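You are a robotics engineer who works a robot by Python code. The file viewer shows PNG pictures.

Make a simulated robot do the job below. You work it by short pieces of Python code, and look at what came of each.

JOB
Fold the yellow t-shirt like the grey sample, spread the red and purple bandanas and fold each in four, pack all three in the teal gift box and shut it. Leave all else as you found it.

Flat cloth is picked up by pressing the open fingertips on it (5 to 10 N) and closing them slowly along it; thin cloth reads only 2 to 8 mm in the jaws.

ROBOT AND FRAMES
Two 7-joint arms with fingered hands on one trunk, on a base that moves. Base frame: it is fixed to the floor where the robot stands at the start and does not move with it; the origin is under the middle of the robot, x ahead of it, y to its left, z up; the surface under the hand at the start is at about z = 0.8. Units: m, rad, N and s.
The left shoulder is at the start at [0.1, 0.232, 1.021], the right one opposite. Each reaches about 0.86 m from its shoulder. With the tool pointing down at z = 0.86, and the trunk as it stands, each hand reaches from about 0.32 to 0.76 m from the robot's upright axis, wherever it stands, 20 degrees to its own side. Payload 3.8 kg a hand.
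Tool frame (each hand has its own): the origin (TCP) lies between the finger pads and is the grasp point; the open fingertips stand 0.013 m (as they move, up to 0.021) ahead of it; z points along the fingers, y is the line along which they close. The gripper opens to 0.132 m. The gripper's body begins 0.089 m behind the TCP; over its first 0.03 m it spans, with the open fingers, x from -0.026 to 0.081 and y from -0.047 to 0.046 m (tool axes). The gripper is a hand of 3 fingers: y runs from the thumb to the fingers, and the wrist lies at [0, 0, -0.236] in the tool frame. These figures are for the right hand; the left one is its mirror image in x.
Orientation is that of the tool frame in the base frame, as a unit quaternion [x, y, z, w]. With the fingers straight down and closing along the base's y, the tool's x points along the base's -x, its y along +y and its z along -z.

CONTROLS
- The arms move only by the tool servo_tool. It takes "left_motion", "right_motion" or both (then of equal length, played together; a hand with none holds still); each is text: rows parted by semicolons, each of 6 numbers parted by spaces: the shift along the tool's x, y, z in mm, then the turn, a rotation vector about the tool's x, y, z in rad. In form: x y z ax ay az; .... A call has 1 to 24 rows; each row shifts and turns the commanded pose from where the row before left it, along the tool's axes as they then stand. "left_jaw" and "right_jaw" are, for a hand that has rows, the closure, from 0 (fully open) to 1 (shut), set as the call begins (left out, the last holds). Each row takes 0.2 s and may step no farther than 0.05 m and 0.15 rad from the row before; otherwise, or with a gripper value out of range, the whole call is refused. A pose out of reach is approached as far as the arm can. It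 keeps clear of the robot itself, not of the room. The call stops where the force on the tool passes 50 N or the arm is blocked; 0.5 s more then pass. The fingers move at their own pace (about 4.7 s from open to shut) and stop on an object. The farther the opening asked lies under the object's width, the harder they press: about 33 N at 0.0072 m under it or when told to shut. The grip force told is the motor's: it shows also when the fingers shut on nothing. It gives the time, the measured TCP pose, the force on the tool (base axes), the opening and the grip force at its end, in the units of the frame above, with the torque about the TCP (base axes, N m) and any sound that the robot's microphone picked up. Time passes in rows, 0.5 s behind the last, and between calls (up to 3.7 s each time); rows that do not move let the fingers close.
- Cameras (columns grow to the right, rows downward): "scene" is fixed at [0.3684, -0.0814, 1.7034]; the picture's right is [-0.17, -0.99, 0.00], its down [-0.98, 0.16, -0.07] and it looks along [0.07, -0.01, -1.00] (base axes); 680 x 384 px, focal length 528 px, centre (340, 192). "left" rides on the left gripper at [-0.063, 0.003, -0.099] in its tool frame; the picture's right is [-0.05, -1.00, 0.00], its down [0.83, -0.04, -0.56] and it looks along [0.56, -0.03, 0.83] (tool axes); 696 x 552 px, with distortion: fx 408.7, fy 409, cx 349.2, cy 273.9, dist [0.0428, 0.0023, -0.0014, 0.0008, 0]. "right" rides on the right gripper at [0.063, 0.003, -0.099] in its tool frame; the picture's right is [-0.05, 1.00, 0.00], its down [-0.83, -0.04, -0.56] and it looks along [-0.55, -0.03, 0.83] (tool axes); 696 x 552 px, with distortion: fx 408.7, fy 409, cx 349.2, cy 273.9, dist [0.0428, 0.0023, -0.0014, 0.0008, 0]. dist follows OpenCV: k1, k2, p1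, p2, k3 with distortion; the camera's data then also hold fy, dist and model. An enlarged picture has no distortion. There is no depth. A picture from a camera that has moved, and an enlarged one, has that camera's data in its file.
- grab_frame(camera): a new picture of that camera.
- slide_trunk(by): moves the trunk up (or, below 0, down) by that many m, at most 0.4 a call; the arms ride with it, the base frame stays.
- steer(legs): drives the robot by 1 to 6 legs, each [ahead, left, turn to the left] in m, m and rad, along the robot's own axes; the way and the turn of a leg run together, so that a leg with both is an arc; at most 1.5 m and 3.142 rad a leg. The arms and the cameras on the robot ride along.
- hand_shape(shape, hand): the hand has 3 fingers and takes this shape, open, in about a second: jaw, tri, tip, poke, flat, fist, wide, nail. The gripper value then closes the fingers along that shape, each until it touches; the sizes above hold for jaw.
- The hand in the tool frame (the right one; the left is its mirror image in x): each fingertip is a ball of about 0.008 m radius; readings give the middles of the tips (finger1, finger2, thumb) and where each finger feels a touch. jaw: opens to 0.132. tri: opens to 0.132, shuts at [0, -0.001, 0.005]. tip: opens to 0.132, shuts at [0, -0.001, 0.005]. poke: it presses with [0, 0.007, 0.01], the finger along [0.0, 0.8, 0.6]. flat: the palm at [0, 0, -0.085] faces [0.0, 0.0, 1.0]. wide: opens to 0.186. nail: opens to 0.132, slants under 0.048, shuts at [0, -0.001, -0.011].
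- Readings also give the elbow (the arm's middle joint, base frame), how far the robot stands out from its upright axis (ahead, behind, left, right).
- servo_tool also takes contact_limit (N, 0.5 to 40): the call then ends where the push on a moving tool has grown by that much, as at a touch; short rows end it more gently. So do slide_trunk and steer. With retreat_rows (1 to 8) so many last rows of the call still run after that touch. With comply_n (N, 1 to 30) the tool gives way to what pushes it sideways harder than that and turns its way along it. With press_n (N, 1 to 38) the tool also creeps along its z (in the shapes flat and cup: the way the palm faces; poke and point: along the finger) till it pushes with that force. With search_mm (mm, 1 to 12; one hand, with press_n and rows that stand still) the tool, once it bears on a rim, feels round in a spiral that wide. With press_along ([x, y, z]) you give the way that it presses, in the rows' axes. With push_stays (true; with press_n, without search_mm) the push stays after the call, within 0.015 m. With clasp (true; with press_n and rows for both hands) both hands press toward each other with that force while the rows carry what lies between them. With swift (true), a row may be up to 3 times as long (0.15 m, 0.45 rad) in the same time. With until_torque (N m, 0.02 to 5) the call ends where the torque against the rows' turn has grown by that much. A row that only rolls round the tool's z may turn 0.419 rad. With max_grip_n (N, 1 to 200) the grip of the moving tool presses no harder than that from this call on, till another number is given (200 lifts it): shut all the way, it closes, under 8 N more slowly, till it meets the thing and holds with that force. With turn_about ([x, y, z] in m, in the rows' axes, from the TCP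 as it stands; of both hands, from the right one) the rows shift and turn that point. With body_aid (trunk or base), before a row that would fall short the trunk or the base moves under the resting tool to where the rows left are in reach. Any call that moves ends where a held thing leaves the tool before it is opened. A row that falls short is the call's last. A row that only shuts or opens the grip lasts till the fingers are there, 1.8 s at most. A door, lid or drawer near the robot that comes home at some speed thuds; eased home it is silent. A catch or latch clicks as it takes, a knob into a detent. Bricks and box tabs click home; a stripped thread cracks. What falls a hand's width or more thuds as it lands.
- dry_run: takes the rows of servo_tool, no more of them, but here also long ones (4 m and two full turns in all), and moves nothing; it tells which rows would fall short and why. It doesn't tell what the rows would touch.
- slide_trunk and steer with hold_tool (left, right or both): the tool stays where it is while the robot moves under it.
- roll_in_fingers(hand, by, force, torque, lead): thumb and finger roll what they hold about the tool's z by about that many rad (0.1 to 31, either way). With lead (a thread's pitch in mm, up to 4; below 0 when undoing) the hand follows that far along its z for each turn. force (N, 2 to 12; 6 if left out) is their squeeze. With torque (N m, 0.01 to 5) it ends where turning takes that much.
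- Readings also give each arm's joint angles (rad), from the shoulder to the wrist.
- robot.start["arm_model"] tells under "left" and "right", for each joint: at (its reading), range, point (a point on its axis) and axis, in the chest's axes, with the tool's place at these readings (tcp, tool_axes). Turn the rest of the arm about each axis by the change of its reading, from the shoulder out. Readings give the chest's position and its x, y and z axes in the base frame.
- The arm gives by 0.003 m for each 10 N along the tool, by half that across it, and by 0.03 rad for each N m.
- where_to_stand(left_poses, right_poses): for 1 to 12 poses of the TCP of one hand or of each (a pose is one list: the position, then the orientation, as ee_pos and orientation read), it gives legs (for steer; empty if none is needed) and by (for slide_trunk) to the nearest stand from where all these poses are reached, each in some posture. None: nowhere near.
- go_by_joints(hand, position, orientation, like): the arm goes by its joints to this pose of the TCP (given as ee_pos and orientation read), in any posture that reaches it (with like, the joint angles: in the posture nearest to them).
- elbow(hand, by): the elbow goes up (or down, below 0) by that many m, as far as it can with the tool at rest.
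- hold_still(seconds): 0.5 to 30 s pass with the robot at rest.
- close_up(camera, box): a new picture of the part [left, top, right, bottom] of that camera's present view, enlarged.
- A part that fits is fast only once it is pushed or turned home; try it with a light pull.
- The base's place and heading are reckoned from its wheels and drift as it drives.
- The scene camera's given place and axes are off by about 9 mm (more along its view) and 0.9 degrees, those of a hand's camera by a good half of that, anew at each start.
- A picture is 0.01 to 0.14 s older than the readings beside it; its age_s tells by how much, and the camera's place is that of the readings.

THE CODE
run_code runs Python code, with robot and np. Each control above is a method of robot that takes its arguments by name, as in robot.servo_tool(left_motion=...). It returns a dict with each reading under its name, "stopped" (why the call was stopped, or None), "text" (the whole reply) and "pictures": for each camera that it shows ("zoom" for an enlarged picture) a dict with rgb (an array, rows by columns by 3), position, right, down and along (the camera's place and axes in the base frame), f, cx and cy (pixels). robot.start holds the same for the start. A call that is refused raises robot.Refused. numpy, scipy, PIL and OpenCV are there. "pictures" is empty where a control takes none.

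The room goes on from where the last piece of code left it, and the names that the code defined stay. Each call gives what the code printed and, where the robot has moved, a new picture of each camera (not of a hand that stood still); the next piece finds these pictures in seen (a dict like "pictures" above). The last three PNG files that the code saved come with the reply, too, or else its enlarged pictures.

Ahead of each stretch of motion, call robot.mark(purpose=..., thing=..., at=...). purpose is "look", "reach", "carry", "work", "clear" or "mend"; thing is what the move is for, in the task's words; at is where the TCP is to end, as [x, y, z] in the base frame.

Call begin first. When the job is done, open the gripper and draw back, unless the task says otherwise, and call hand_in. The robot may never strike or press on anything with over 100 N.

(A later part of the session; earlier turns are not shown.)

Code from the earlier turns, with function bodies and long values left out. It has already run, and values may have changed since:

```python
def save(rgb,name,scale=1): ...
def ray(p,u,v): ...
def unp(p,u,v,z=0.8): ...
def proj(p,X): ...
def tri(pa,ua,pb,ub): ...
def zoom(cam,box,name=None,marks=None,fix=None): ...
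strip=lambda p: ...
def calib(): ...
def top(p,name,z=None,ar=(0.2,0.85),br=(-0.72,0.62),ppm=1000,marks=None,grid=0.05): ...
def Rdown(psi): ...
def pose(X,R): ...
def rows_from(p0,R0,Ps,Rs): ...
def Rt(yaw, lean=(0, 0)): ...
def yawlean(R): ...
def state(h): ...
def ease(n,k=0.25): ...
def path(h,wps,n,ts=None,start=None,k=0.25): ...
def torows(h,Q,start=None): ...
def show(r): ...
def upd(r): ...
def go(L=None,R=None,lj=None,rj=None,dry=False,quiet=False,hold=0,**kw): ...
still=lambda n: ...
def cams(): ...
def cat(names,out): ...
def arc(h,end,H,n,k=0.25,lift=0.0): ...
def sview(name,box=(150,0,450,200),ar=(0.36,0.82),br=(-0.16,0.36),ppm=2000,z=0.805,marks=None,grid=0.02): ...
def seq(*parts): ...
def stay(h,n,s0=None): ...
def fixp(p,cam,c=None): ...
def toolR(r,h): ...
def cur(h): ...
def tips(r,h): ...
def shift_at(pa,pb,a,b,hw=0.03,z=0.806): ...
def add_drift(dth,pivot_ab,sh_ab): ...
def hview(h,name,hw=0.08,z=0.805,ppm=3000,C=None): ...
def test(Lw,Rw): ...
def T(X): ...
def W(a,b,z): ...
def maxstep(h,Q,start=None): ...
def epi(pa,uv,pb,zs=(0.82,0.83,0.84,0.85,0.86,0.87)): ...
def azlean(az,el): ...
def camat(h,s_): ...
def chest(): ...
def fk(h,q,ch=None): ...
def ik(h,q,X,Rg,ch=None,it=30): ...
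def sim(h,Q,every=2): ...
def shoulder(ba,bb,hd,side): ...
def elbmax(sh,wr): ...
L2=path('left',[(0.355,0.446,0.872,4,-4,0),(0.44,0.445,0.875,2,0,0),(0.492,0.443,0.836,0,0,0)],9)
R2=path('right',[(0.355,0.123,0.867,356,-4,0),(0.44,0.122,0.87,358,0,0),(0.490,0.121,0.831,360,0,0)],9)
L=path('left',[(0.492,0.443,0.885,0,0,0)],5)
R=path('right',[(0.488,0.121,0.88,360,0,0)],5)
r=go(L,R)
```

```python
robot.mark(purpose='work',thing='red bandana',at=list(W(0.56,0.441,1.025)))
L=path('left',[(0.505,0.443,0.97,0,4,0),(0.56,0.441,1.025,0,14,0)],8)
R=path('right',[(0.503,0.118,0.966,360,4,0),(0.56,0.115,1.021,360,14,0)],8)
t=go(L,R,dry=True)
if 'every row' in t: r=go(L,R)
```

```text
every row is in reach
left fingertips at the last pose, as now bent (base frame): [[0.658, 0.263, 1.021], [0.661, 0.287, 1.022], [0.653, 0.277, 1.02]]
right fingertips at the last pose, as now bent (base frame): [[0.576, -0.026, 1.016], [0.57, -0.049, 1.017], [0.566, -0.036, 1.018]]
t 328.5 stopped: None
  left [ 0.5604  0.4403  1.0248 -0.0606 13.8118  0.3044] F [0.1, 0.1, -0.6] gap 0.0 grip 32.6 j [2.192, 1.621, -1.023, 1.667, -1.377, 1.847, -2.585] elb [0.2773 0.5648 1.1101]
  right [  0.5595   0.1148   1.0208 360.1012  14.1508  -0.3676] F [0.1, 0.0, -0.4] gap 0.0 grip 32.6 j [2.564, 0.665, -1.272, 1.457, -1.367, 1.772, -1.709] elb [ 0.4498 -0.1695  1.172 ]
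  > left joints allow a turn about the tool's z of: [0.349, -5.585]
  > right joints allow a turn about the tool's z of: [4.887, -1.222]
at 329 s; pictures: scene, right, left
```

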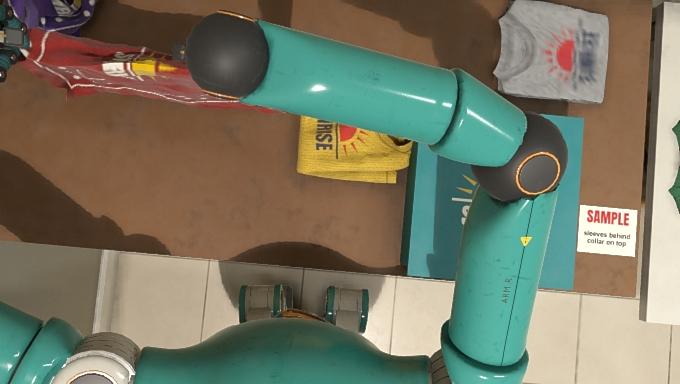

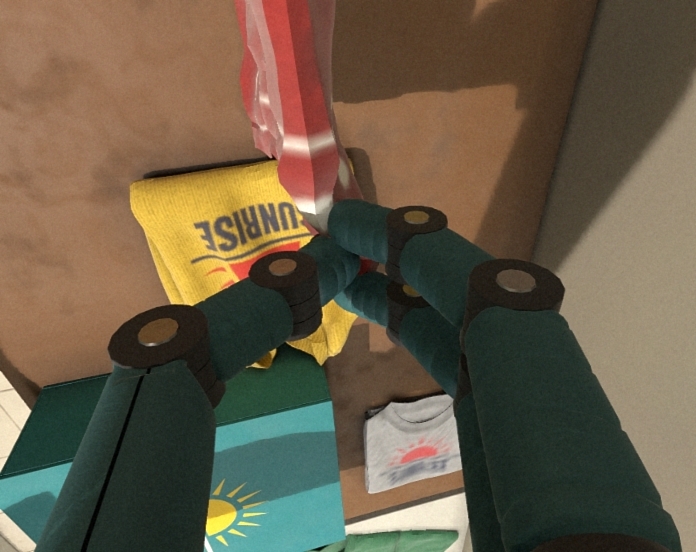

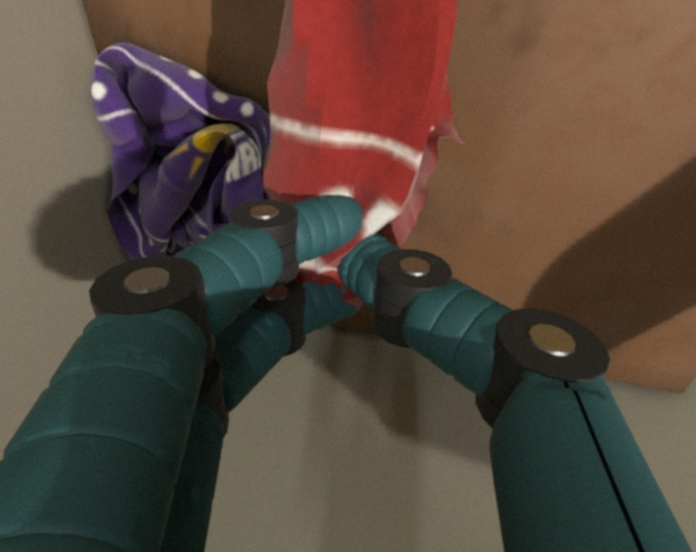

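```python
zs=fixp(zoom('scene',(10,10,290,140),'zs.png'),'scene')
zr=fixp(zoom('right',(180,0,420,220),'zr.png'),'right')
zl=fixp(zoom('left',(300,60,540,280),'zl.png'),'left')
```

```text
at 331 s; pictures: zs.png, zr.png, zl.png
```

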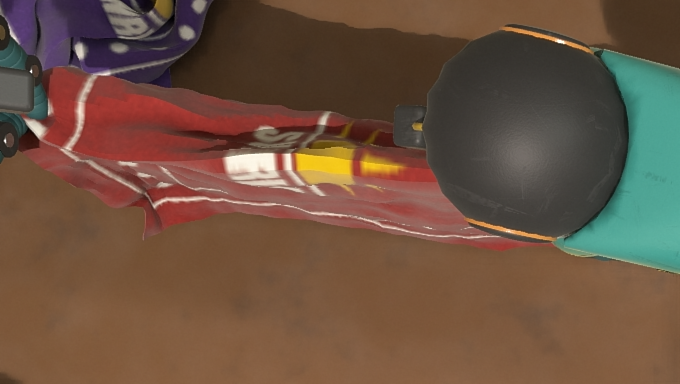

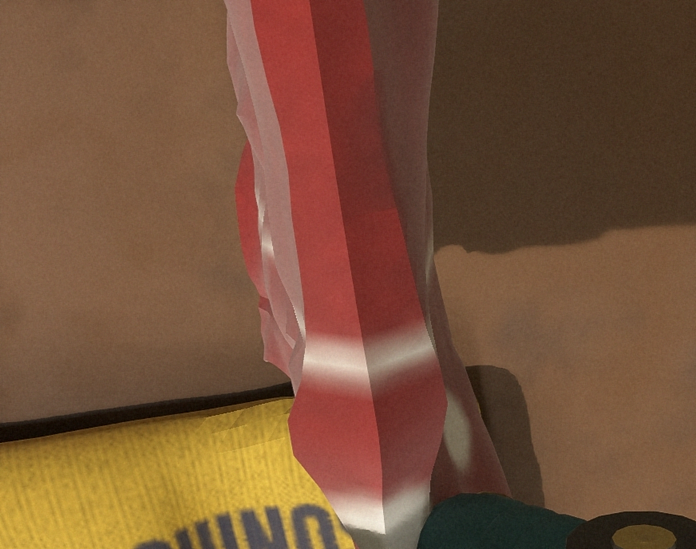

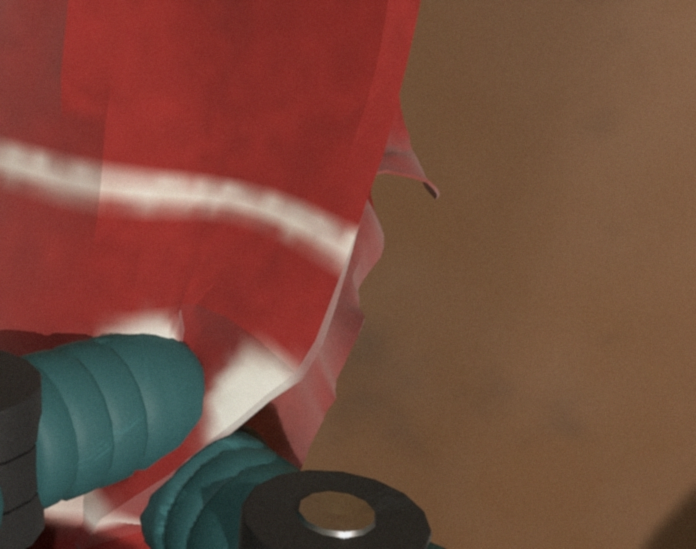

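```python
robot.mark(purpose='work',thing='red bandana',at=list(W(0.395,0.44,0.83)))
L=path('left',[(0.595,0.44,1.0,0,18,0),(0.56,0.44,0.955,0,19,0),(0.475,0.44,0.885,0,21,0),(0.395,0.44,0.831,0,22,0)],16,ts=[0.2,0.42,0.72,1])
R=path('right',[(0.595,0.115,0.996,360,18,0),(0.56,0.115,0.951,360,19,0),(0.475,0.115,0.881,360,21,0),(0.395,0.115,0.827,360,22,0)],16,ts=[0.2,0.42,0.72,1])
t=go(L,R,dry=True)
sim('left',L,5)
```

```text
left hand would fall short: row 14, 15, 16 (row 14: joint 4 at its end (1 is at the shoulder); short by 0.007 m and 0.0 rad; another posture of the arm reaches the last pose; with body_aid the robot looks for a place from which the rows are in reach)
left fingertips at the last pose, as now bent (base frame): [[0.499, 0.306, 0.828], [0.502, 0.33, 0.828], [0.494, 0.32, 0.826]]
right fingertips at the last pose, as now bent (base frame): [[0.418, 0.018, 0.824], [0.412, -0.005, 0.824], [0.408, 0.008, 0.823]]
0 [0.565 0.44  1.023] elb [0.277 0.565 1.109] wr [0.507 0.439 1.253] q [ 2.19  1.62 -1.03  1.66 -1.39  1.83 -2.59] err 0.0
5 [0.575 0.44  0.971] elb [0.254 0.579 1.097] wr [0.5   0.44  1.195] q [ 2.06  1.7  -1.05  1.81 -1.43  1.6  -2.56] err 0.0
10 [0.473 0.44  0.883] elb [0.132 0.595 1.112] wr [0.388 0.44  1.104] q [ 1.88  2.1  -1.16  2.31 -1.44  1.22 -2.45] err 0.0
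15 [0.395 0.44  0.831] elb [0.084 0.516 1.227] wr [0.319 0.449 1.053] q [ 1.08  2.54 -0.83  2.51 -1.29  0.57 -2.6 ] err 0.0114
at 331 s; pictures: scene
```

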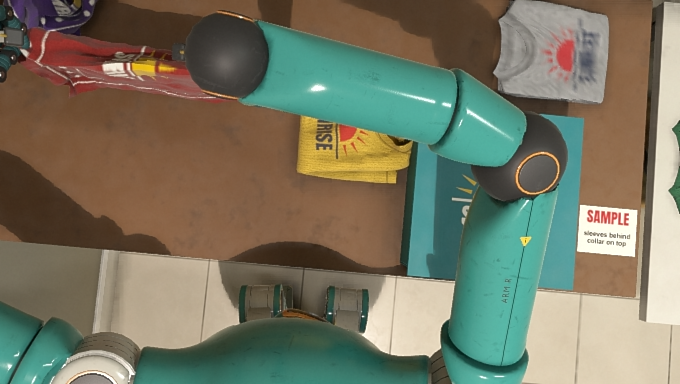

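```python
L=path('left',[(0.625,0.44,1.005,0,18,0),(0.61,0.44,0.957,0,19,0),(0.53,0.44,0.885,0,20,0),(0.45,0.44,0.831,0,20,0)],16,ts=[0.24,0.44,0.73,1])
R=path('right',[(0.625,0.115,1.001,360,18,0),(0.61,0.115,0.953,360,19,0),(0.53,0.115,0.881,360,20,0),(0.45,0.115,0.827,360,20,0)],16,ts=[0.24,0.44,0.73,1])
t=go(L,R,dry=True)
sim('left',L,5)
L2=path('left',[(0.50,0.40,0.89,30,10,0),(0.595,0.278,0.835,90,0,0)],8,start=L[-1])
R2=path('right',[(0.44,0.16,0.89,330,10,0),(0.455,0.278,0.83,270,0,0)],8,start=R[-1])
t=go(seq(L,L2),seq(R,R2),dry=True)
```

```text
every row is in reach
left fingertips at the last pose, as now bent (base frame): [[0.552, 0.292, 0.828], [0.555, 0.316, 0.828], [0.547, 0.306, 0.826]]
right fingertips at the last pose, as now bent (base frame): [[0.471, 0.004, 0.824], [0.465, -0.02, 0.824], [0.461, -0.006, 0.824]]
0 [0.567 0.44  1.025] elb [0.279 0.564 1.11 ] wr [0.509 0.439 1.254] q [ 2.19  1.61 -1.03  1.65 -1.39  1.84 -2.59] err 0.0001
5 [0.62  0.44  0.982] elb [0.294 0.561 1.095] wr [0.544 0.44  1.206] q [ 2.09  1.56 -1.06  1.61 -1.49  1.65 -2.63] err 0.0
10 [0.53  0.44  0.885] elb [0.194 0.596 1.096] wr [0.45  0.44  1.107] q [ 1.86  1.9  -1.12  2.11 -1.48  1.3  -2.47] err 0.0
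15 [0.45  0.44  0.831] elb [0.12  0.593 1.117] wr [0.369 0.44  1.053] q [ 1.76  2.14 -1.23  2.41 -1.55  1.06 -2.4 ] err 0.0001
every row is in reach
left fingertips at the last pose, as now bent (base frame): [[0.66, 0.111, 0.83], [0.636, 0.114, 0.832], [0.646, 0.105, 0.832]]
right fingertips at the last pose, as now bent (base frame): [[0.524, 0.144, 0.827], [0.5, 0.15, 0.827], [0.514, 0.153, 0.829]]
at 331 s; pictures: scene
```

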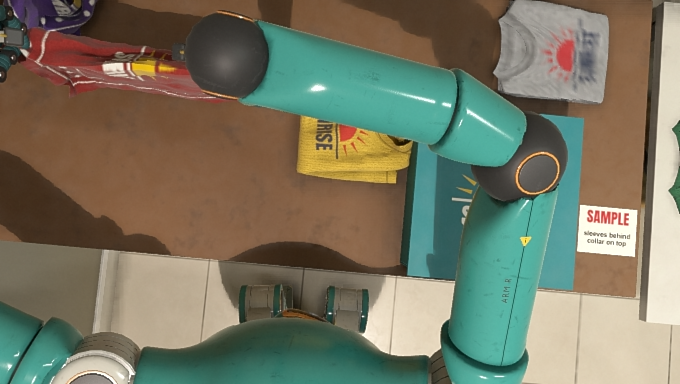

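```python
robot.mark(purpose='work',thing='red bandana',at=list(W(0.44,0.435,0.83)))
L=path('left',[(0.638,0.435,1.005,0,18,0),(0.61,0.435,0.958,0,18,0),(0.525,0.435,0.888,0,18,0),(0.44,0.435,0.831,0,18,0)],17,ts=[0.26,0.46,0.74,1])
R=path('right',[(0.638,0.110,1.001,360,18,0),(0.61,0.110,0.954,360,18,0),(0.525,0.110,0.884,360,18,0),(0.44,0.110,0.827,360,18,0)],17,ts=[0.26,0.46,0.74,1])
t=go(L,R,dry=True)
if 'every row' in t:
    r=go(L,R)
    sview('s.png',box=(60,0,400,260),ar=(0.36,0.76),br=(0.0,0.56),ppm=1600)
```

```text
every row is in reach
left fingertips at the last pose, as now bent (base frame): [[0.541, 0.29, 0.827], [0.544, 0.314, 0.828], [0.535, 0.304, 0.826]]
right fingertips at the last pose, as now bent (base frame): [[0.46, 0.001, 0.824], [0.454, -0.022, 0.824], [0.45, -0.008, 0.824]]
t 334.5 stopped: None
  left [ 0.4396  0.435   0.8311  0.1982 18.0363  0.1741] F [0.1, 0.2, -0.2] gap 0.0 grip 33.5 j [1.831, 2.14, -1.279, 2.426, -1.534, 1.117, -2.393] elb [0.1233 0.594  1.1119]
  right [  0.4403   0.1112   0.8269 359.9434  18.0655  -0.0272] F [0.7, -0.2, 0.2] gap 0.0 grip 33.1 j [2.337, 0.609, -1.421, 2.124, -1.656, 1.559, -1.056] elb [ 0.4786 -0.1649  1.0949]
  > left joints allow a turn about the tool's z of: [0.524, -5.411]
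  > right joints allow a turn about the tool's z of: [4.014, -1.92]
at 334 s; pictures: scene, right, left, s.png
```

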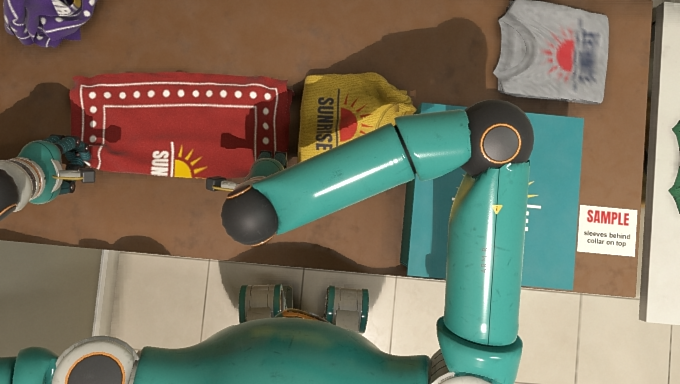

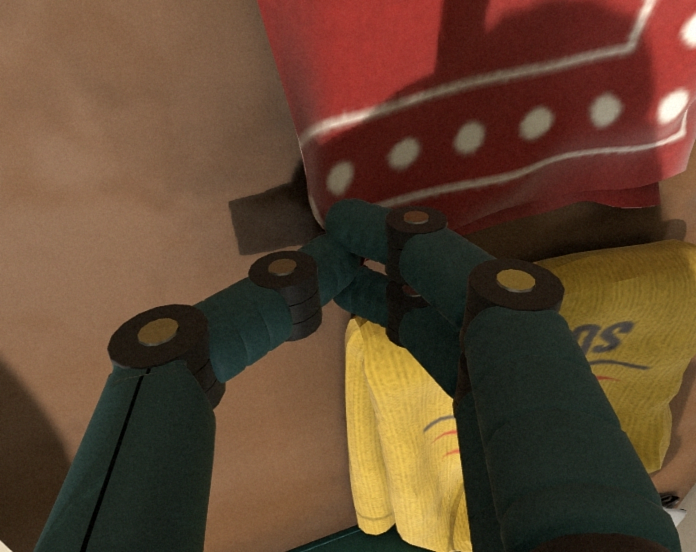

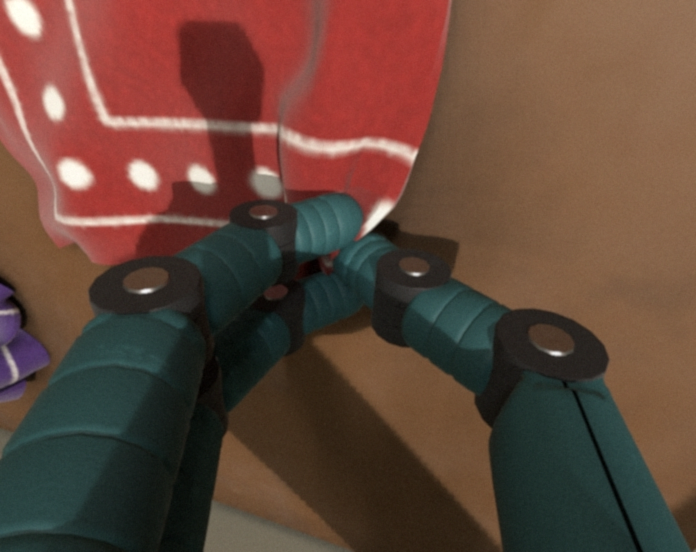

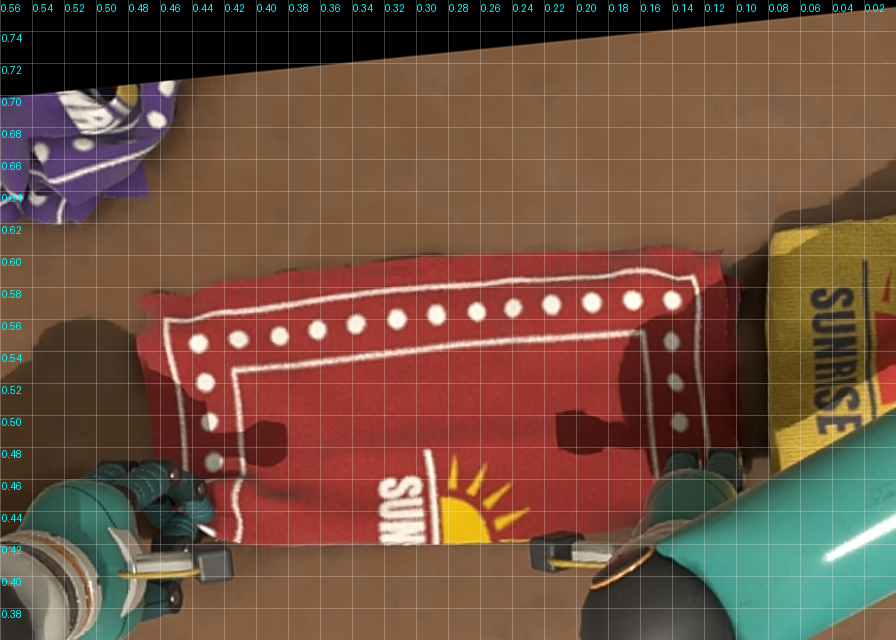

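```python
robot.mark(purpose='work',thing='red bandana',at=list(W(0.412,0.437,0.829)))
L=path('left',[(0.412,0.436,0.829,3,12,0)],4)
R=path('right',[(0.437,0.111,0.825,362,17,0)],4)
t=go(L,R,dry=True)
if 'every row' in t:
    r=go(L,R,quiet=True)
    robot.mark(purpose='clear',thing='red bandana',at=list(W(0.40,0.436,0.83)))
    L=path('left',[(0.402,0.436,0.8295,3,10,0)],5,k=0.2)
    R=path('right',[(0.427,0.111,0.8255,362,15,0)],5,k=0.2)
    t=go(L,R,dry=True)
    r=go(L,R,lj=0.78,rj=0.78)
    sview('s.png',box=(60,0,400,260),ar=(0.36,0.76),br=(0.0,0.56),ppm=1600)
```

```text
every row is in reach
left fingertips at the last pose, as now bent (base frame): [[0.514, 0.298, 0.824], [0.517, 0.322, 0.826], [0.509, 0.312, 0.825]]
right fingertips at the last pose, as now bent (base frame): [[0.456, 0.002, 0.822], [0.45, -0.021, 0.822], [0.446, -0.008, 0.822]]
every row is in reach
left fingertips at the last pose, as now bent (base frame): [[0.505, 0.3, 0.825], [0.507, 0.325, 0.826], [0.499, 0.314, 0.825]]
right fingertips at the last pose, as now bent (base frame): [[0.446, 0.005, 0.822], [0.441, -0.018, 0.822], [0.437, -0.005, 0.822]]
t 337.0 stopped: None
  left [ 0.4021  0.4352  0.8292  2.6983 10.3499  0.0067] F [0.2, 0.2, 0.0] gap 0.0294 grip 0.0 j [1.82, 2.169, -1.255, 2.44, -1.412, 1.22, -2.4] elb [0.1135 0.5921 1.116 ]
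  right [  0.4273   0.1117   0.825  362.0665  14.8009  -0.0262] F [0.6, -0.1, -0.2] gap 0.0288 grip 0.1 j [2.337, 0.607, -1.415, 2.124, -1.606, 1.536, -1.093] elb [ 0.4795 -0.1646  1.095 ]
  > left joints allow a turn about the tool's z of: [0.524, -5.411]
  > right joints allow a turn about the tool's z of: [4.014, -1.92]
at 337 s; pictures: scene, right, left, s.png
```

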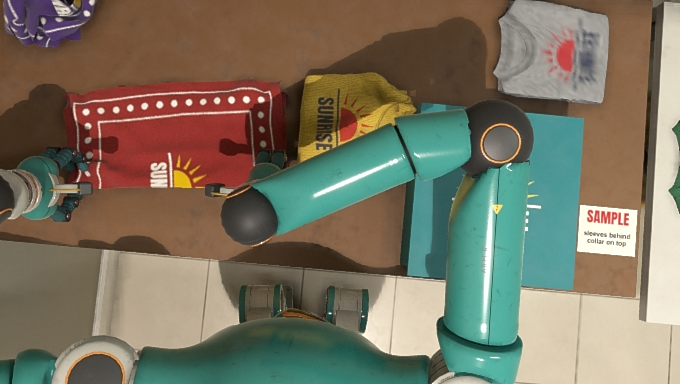

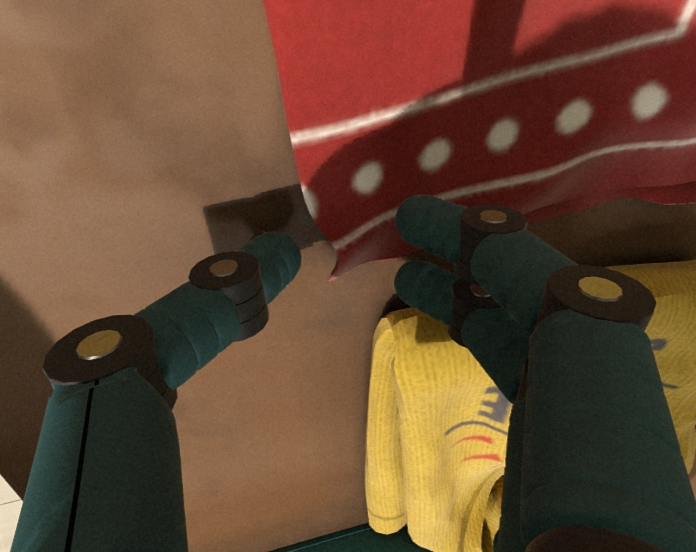

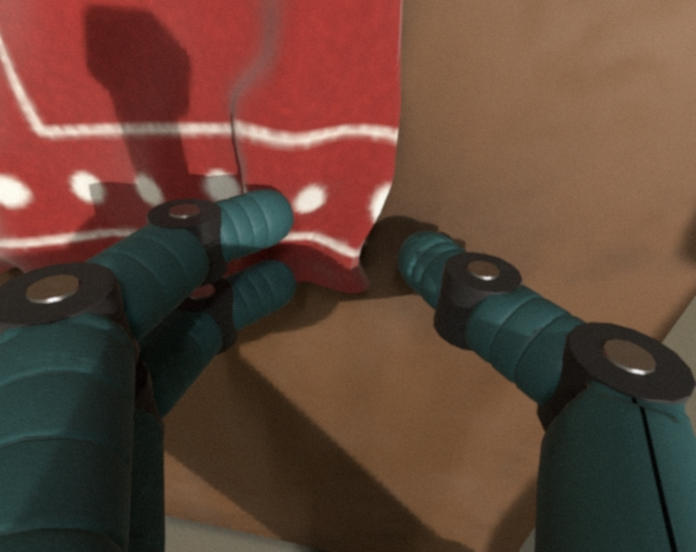

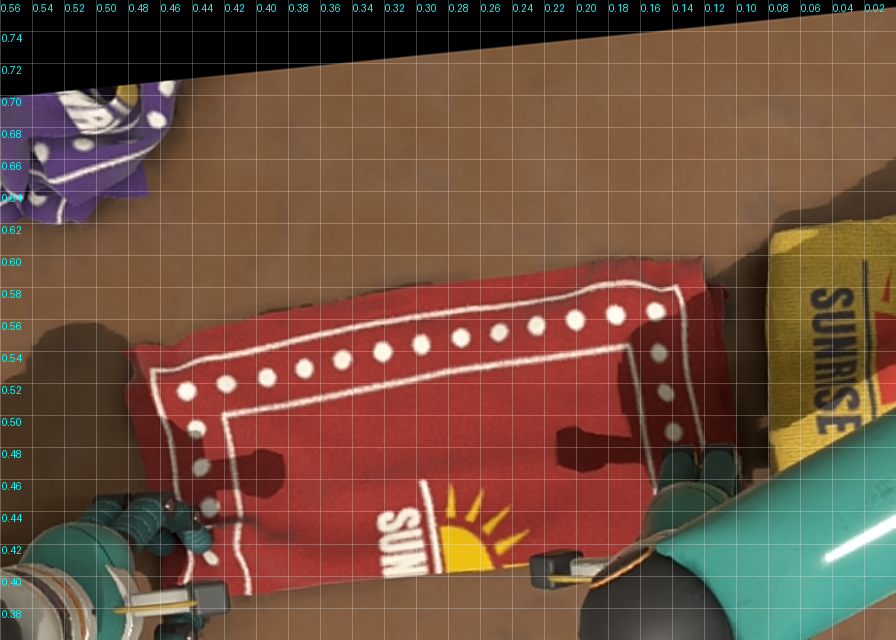

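```python
robot.mark(purpose='reach',thing='red bandana',at=list(W(0.554,0.299,0.84)))
L=path('left',[(0.415,0.435,0.868,10,8,0),(0.51,0.385,0.88,60,3,0),(0.556,0.299,0.842,102,0,0)],16,ts=[0.2,0.6,1])
R=path('right',[(0.422,0.115,0.862,355,12,0),(0.415,0.20,0.875,315,4,0),(0.4215,0.272,0.838,282,0,0)],16,ts=[0.2,0.6,1])
print(maxstep('left',L),maxstep('right',R))
t=go(L,R,dry=True)
sim('left',L,5); sim('right',R,5)
```

```text
(np.float64(25.104312378553608), np.float64(0.19801967074005553)) (np.float64(20.874731135993105), np.float64(0.15749177756314772))
every row is in reach
left fingertips at the last pose, as now bent (base frame): [[0.629, 0.164, 0.836], [0.605, 0.165, 0.835], [0.615, 0.118, 0.837]]
right fingertips at the last pose, as now bent (base frame): [[0.49, 0.126, 0.833], [0.466, 0.128, 0.833], [0.48, 0.174, 0.834]]
0 [0.402 0.435 0.833] elb [0.111 0.593 1.116] wr [0.36  0.435 1.066] q [ 1.83  2.17 -1.25  2.44 -1.4   1.23 -2.4 ] err 0.0
5 [0.445 0.425 0.875] elb [0.175 0.597 1.102] wr [0.42  0.425 1.11 ] q [ 1.88  1.96 -1.11  2.23 -1.29  1.48 -2.  ] err 0.0
10 [0.529 0.362 0.875] elb [0.302 0.562 1.072] wr [0.521 0.362 1.111] q [ 1.96  1.54 -1.12  1.94 -1.36  1.66 -1.01] err 0.0
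15 [0.556 0.299 0.842] elb [0.359 0.523 1.054] wr [0.556 0.299 1.078] q [ 1.98  1.32 -1.19  1.85 -1.42  1.64 -0.41] err 0.0
0 [0.427 0.112 0.829] elb [ 0.48  -0.162  1.097] wr [0.367 0.112 1.057] q [ 2.34  0.61 -1.41  2.12 -1.59  1.54 -1.09] err 0.0
5 [0.419 0.136 0.87 ] elb [ 0.474 -0.148  1.115] wr [0.381 0.136 1.103] q [ 2.4   0.58 -1.33  1.98 -1.42  1.56 -0.86] err 0.0
10 [0.416 0.224 0.87 ] elb [ 0.457 -0.07   1.111] wr [0.406 0.224 1.106] q [ 2.45  0.33 -1.36  1.59 -1.32  1.54 -0.32] err 0.0
15 [0.422 0.272 0.838] elb [ 0.443 -0.026  1.091] wr [0.422 0.272 1.074] q [ 2.43  0.18 -1.42  1.35 -1.31  1.49 -0.04] err 0.0
at 337 s; pictures: scene
```

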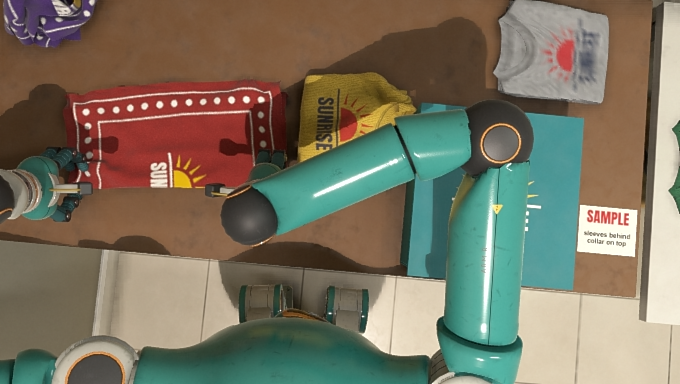

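```python
r=go(L,R,lj=0.8,rj=0.8,swift=True)
hview('left','l.png',hw=0.07,z=0.806,ppm=4000); hview('right','r.png',hw=0.07,z=0.808,ppm=4000)
cat(['l.png','r.png'],'c.png')
```

```text
t 340.6 stopped: None
  left [  0.5562   0.3005   0.8406 102.3214  -0.3611   0.0288] F [0.3, 0.3, 0.5] gap 0.0253 grip 0.1 j [1.988, 1.318, -1.194, 1.843, -1.414, 1.639, -0.414] elb [0.3614 0.5216 1.0529]
  right [  0.4217   0.2718   0.8382 281.9779  -0.2525  -0.4152] F [0.5, -0.3, -0.1] gap 0.0272 grip 0.1 j [2.431, 0.176, -1.412, 1.344, -1.306, 1.503, -0.047] elb [ 0.4413 -0.0269  1.089 ]
  > left joints allow a turn about the tool's z of: [2.618, -3.316]
  > right joints allow a turn about the tool's z of: [3.316, -2.967]
at 341 s; pictures: scene, right, left, l.png, r.png, c.png
```

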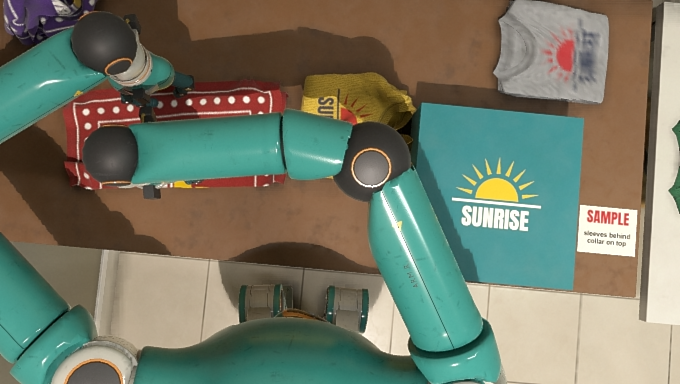

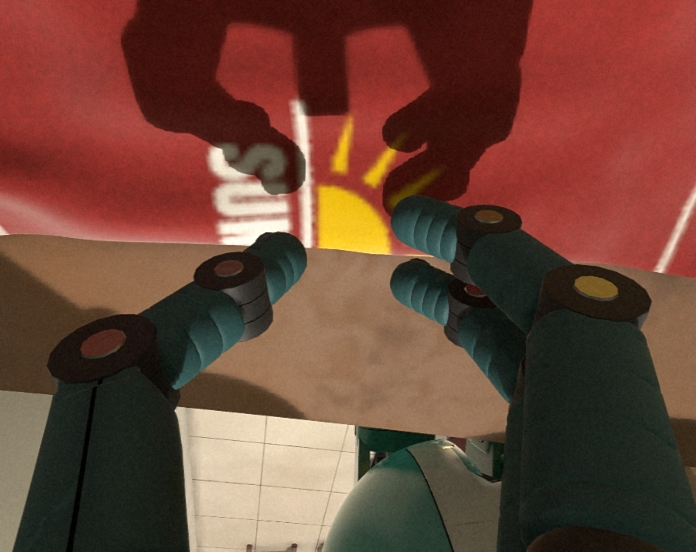

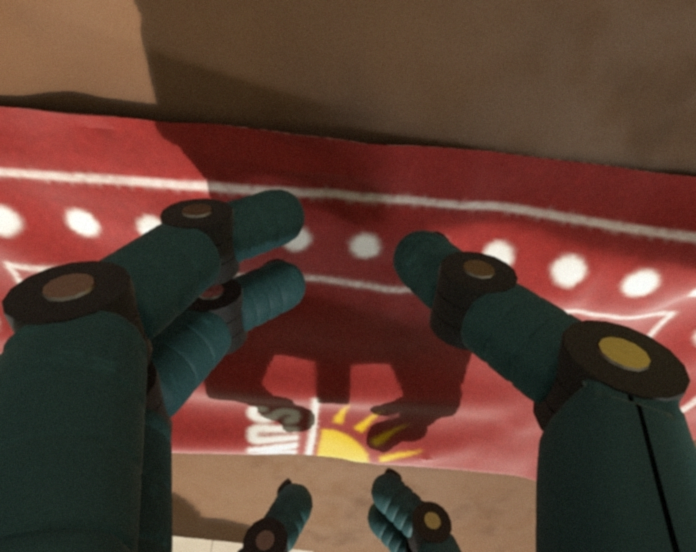

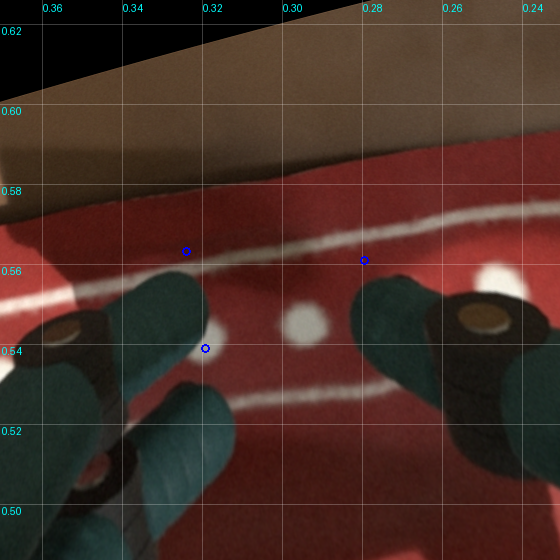

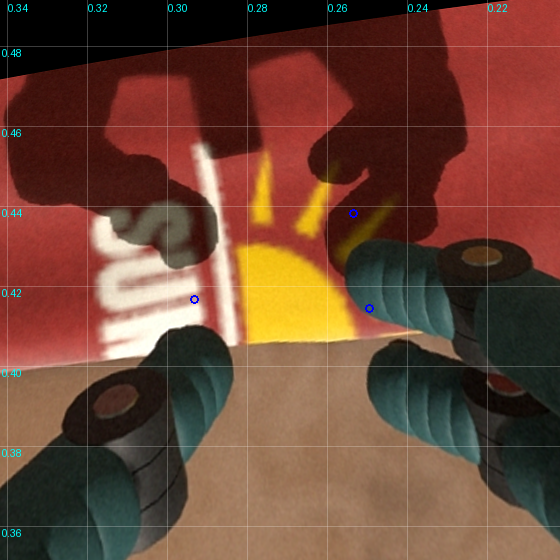

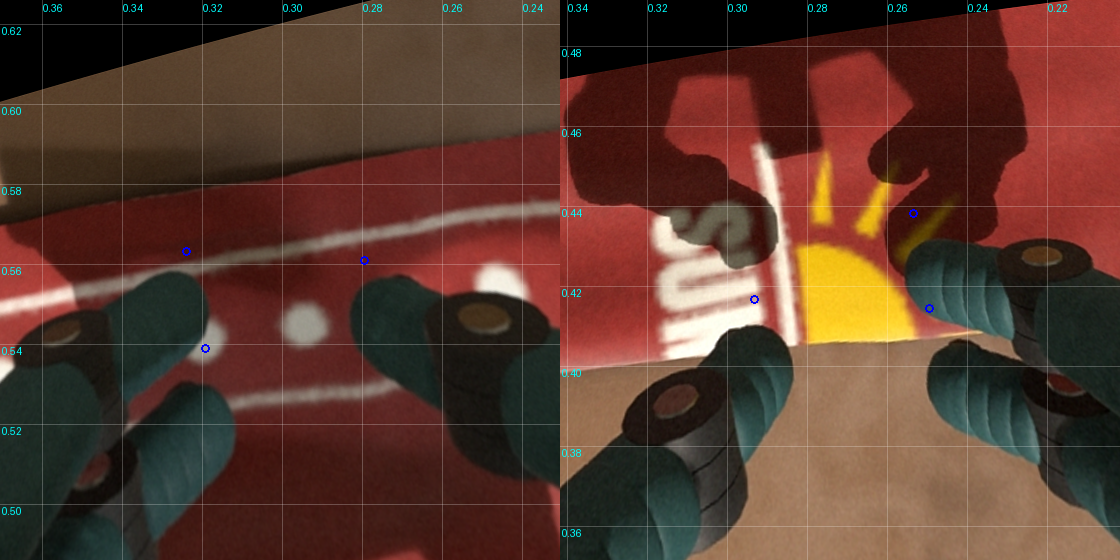

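```python
robot.mark(purpose='work',thing='red bandana',at=list(W(0.557,0.2965,0.82)))
L=path('left',[(0.557,0.2965,0.8215,101,0,0)],4)
R=path('right',[(0.4255,0.2675,0.8175,281,0,0)],4)
t=go(L,R,dry=True)
if 'every row' in t:
    r=go(L,R,quiet=True)
    r=go(still(3),still(3),press_n=6,quiet=True); print(state('left'),state('right'),r['left_force'],r['right_force'])
    r=go(still(7),still(7),lj=1,rj=1,press_n=6,quiet=True); print(state('left'),state('right'),r['left_grasp_force'],r['right_grasp_force'])
    robot.mark(purpose='work',thing='red bandana',at=list(W(0.557,0.2965,0.885)))
    L=path('left',[(0.558,0.2965,0.888,101,0,0)],5)
    R=path('right',[(0.4255,0.2675,0.884,281,0,0)],5)
    r=go(L,R)
```

```text
every row is in reach
left fingertips at the last pose, as now bent (base frame): [[0.629, 0.158, 0.817], [0.605, 0.159, 0.817], [0.614, 0.116, 0.818]]
right fingertips at the last pose, as now bent (base frame): [[0.492, 0.123, 0.812], [0.468, 0.125, 0.812], [0.483, 0.167, 0.813]]
[  0.5577   0.2952   0.8182 100.9433  -0.0261   0.1116] [  0.4264   0.2671   0.8127 281.0578   0.361   -0.0328] [0.0, 0.7, 5.2] [1.0, -1.0, 6.3]
[  0.5577   0.2957   0.8175 100.9433   0.1116   0.0261] [  0.4259   0.2674   0.8067 280.5997   0.4551   0.5756] 32.6 32.8
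t 347.9 stopped: None
  left [  0.5573   0.2968   0.8853 100.8288  -0.1376   0.0856] F [0.1, 0.5, 0.0] gap 0.0 grip 32.7 j [2.068, 1.309, -1.168, 1.805, -1.358, 1.721, -0.44] elb [0.3641 0.5149 1.0719]
  right [  0.4258   0.2684   0.8816 281.0578  -0.1116  -0.0262] F [0.6, -0.2, 0.0] gap 0.0 grip 3.1 j [2.482, 0.206, -1.358, 1.321, -1.265, 1.566, -0.056] elb [ 0.4387 -0.0327  1.1111]
  > left joints allow a turn about the tool's z of: [2.443, -3.491]
  > right joints allow a turn about the tool's z of: [3.316, -2.967]
at 348 s; pictures: scene, right, left
```

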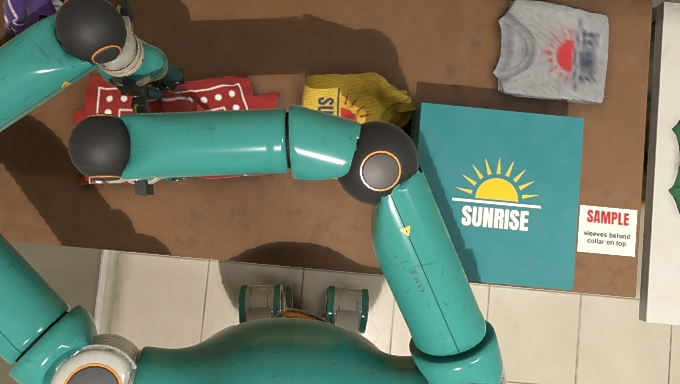

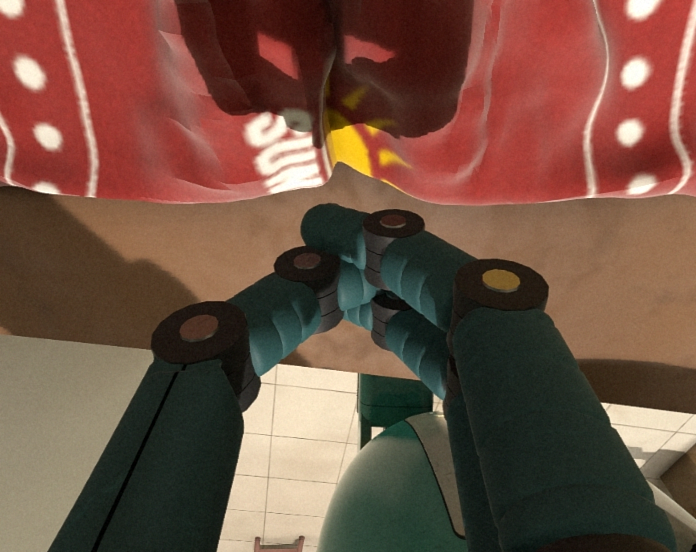

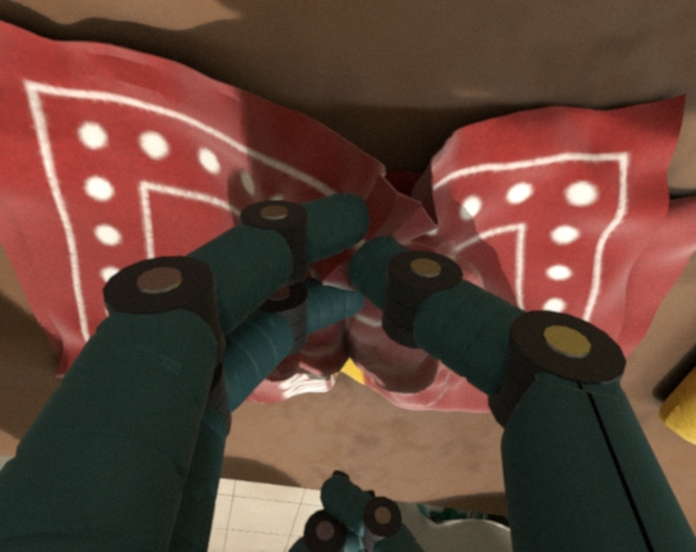

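```python
zl=fixp(zoom('left',(280,90,540,290),'zl.png'),'left')
zl2=fixp(zoom('left',(480,60,696,330),'zl2.png'),'left')
zr=fixp(zoom('right',(180,0,520,260),'zr.png'),'right')
print(r['left_fingertips'],r['right_fingertips'],r['left_finger_gap'])
```

```text
[[-0.0122, 0.0022, 0.0046], [0.0121, 0.0003, 0.0036], [0.0003, -0.0069, 0.0037]] [[0.0119, -0.0049, 0.0009], [-0.0117, -0.0031, 0.0022], [-0.0002, 0.0082, -0.0014]] 0.0
at 351 s; pictures: zl.png, zl2.png, zr.png
```

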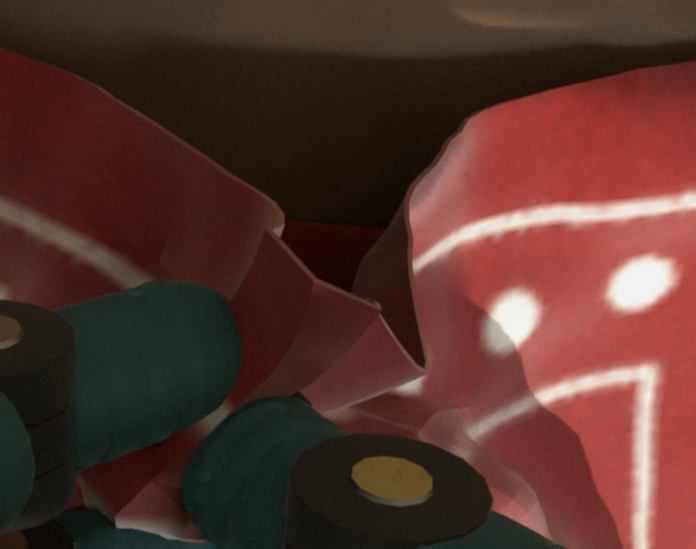

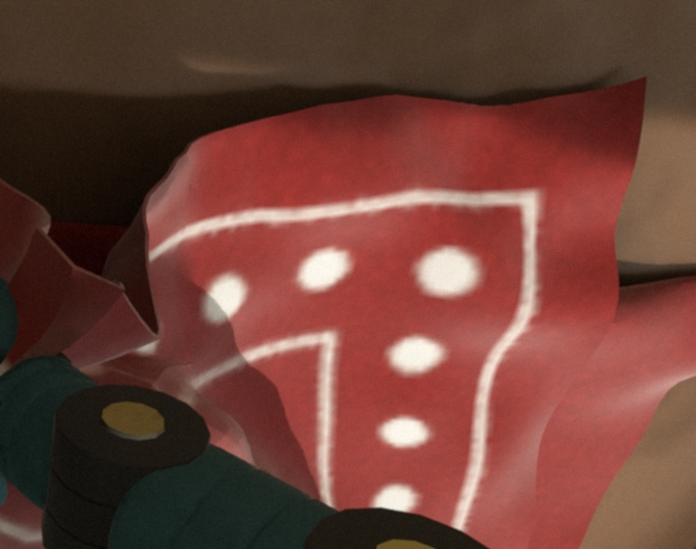

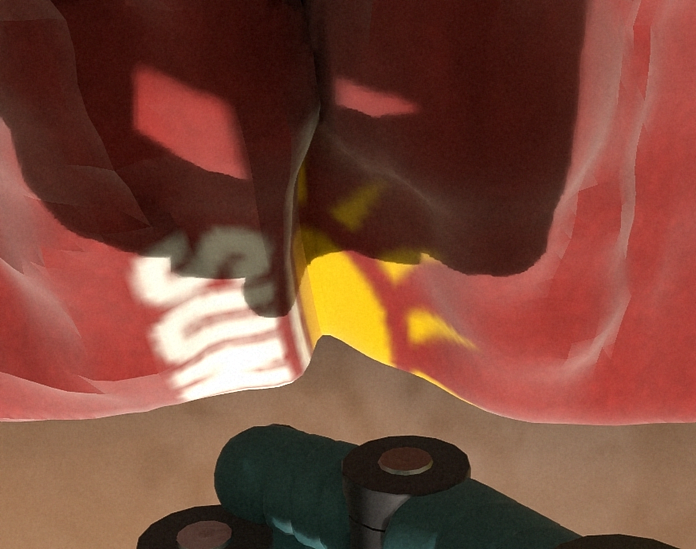

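```python
print(T(unp(zl,330,225,0.801)),T(unp(zl2,625,287,0.802)),T(unp(zl2,694,280,0.802)),T(unp(zl2,645,78,0.82)))
C=cams()
top(C['left'],'l.png',z=0.802,ar=(0.36,0.66),br=(0.08,0.52),ppm=2200,grid=0.02)
top(C['right'],'r.png',z=0.802,ar=(0.33,0.56),br=(0.08,0.48),ppm=2200,grid=0.02)
sview('s.png',box=(40,40,340,230),ar=(0.36,0.66),br=(0.04,0.56),ppm=1900)
```

```text
[0.5604 0.2755 0.801 ] [0.5761 0.1513 0.802 ] [0.5813 0.1372 0.802 ] [0.6163 0.1904 0.82  ]
at 353 s; pictures: l.png, r.png, s.png
```

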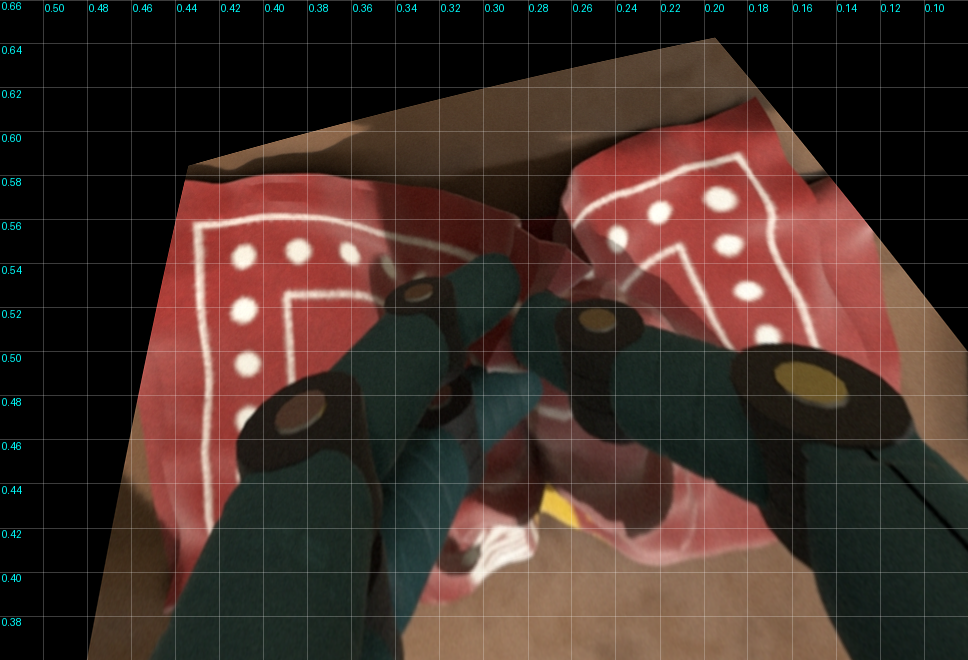

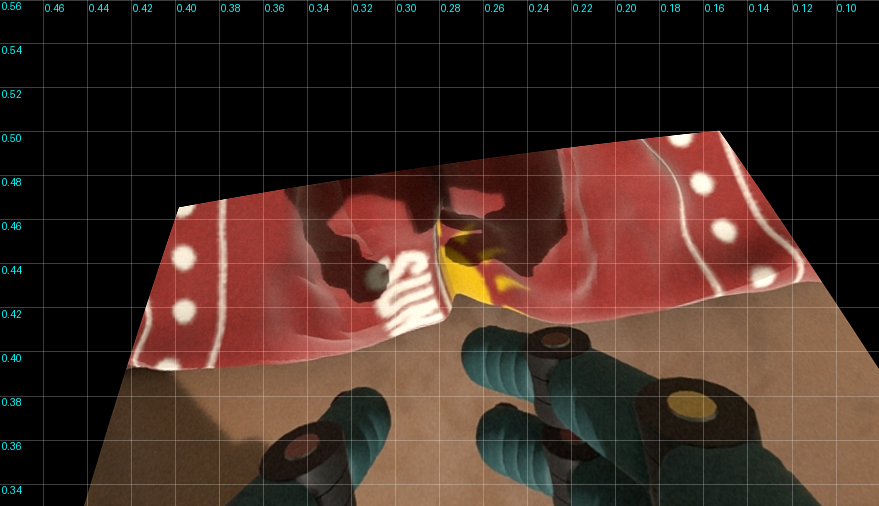

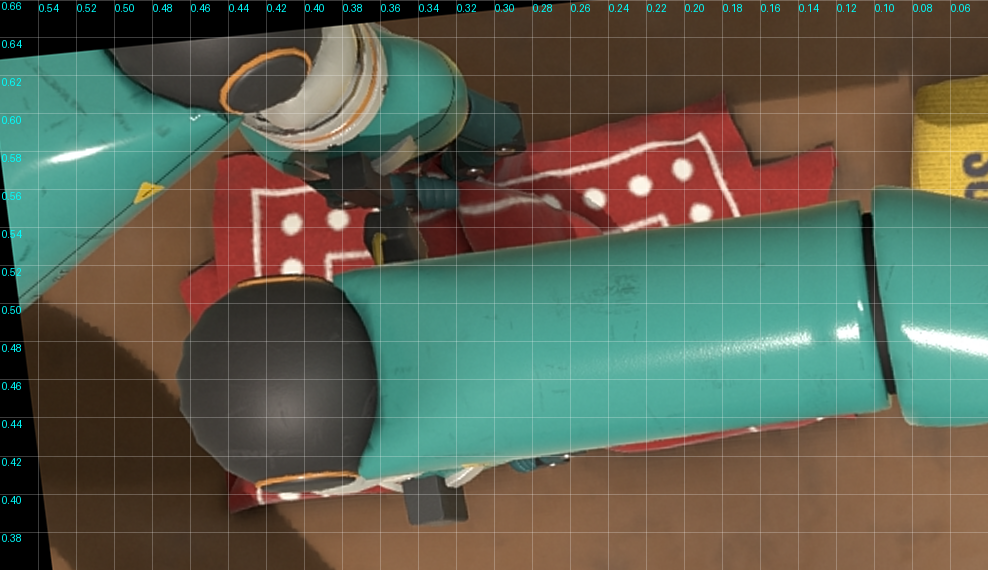

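```python
X,e=tri(C['right'],(337,162),C['left'],(345,359)); print(T(X),e)
robot.mark(purpose='mend',thing='red bandana',at=list(W(0.44,0.273,0.815)))
L=path('left',[(0.559,0.297,0.883,101,-12,-2)],11)
R=path('right',[(0.432,0.271,0.872,281,0,0),(0.439,0.273,0.836,280,0,0)],11,ts=[0.55,1])
R2=path('right',[(0.44,0.273,0.8155,280,0,0)],3,start=R[-1])
t=go(seq(L,stay('left',3,L[-1])),seq(R,R2),dry=True)
```

```text
[0.4207 0.2711 0.784 ] 0.002991713779138357
every row is in reach
left fingertips at the last pose, as now bent (base frame): [[0.629, 0.139, 0.875], [0.606, 0.14, 0.882], [0.617, 0.131, 0.88]]
right fingertips at the last pose, as now bent (base frame): [[0.508, 0.141, 0.809], [0.484, 0.143, 0.81], [0.499, 0.171, 0.811]]
at 354 s; pictures: scene, right
```

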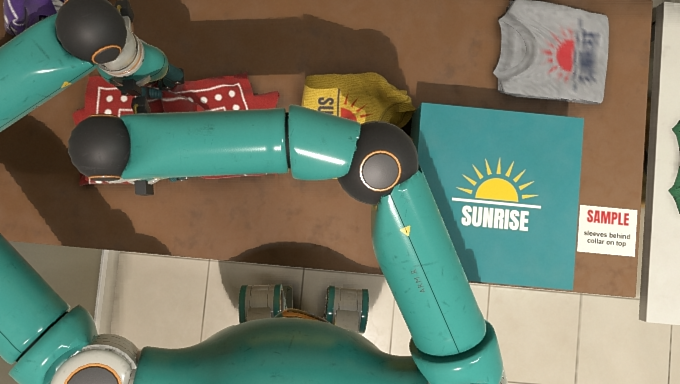

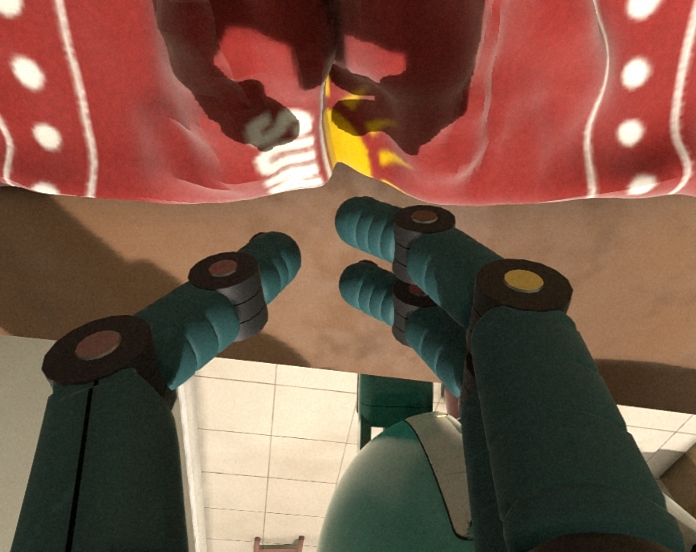

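```python
r=go(L,R,rj=0.64)
hview('right','r.png',hw=0.08,z=0.806,ppm=4000)
print(r['right_fingertips'])
```

```text
t 356.5 stopped: None
  left [  0.5593   0.2969   0.883  101.1511 -11.7239  -2.2959] F [0.0, 0.4, 0.6] gap 0.0 grip 32.8 j [2.061, 1.218, -1.183, 1.585, -1.239, 1.838, -0.536] elb [0.3849 0.4956 1.063 ]
  right [  0.4394   0.2726   0.8353 280.1418  -0.0611  -0.2488] F [0.2, -0.3, -0.2] gap 0.0467 grip 0.0 j [2.412, 0.175, -1.414, 1.295, -1.323, 1.508, -0.066] elb [ 0.4436 -0.0272  1.0839]
  > left joints allow a turn about the tool's z of: [2.443, -3.665]
  > right joints allow a turn about the tool's z of: [3.491, -2.967]
[[0.0113, 0.0317, 0.0057], [-0.0117, 0.0311, 0.0052], [0.0003, -0.033, 0.0048]]
at 357 s; pictures: scene, right, left, r.png
```

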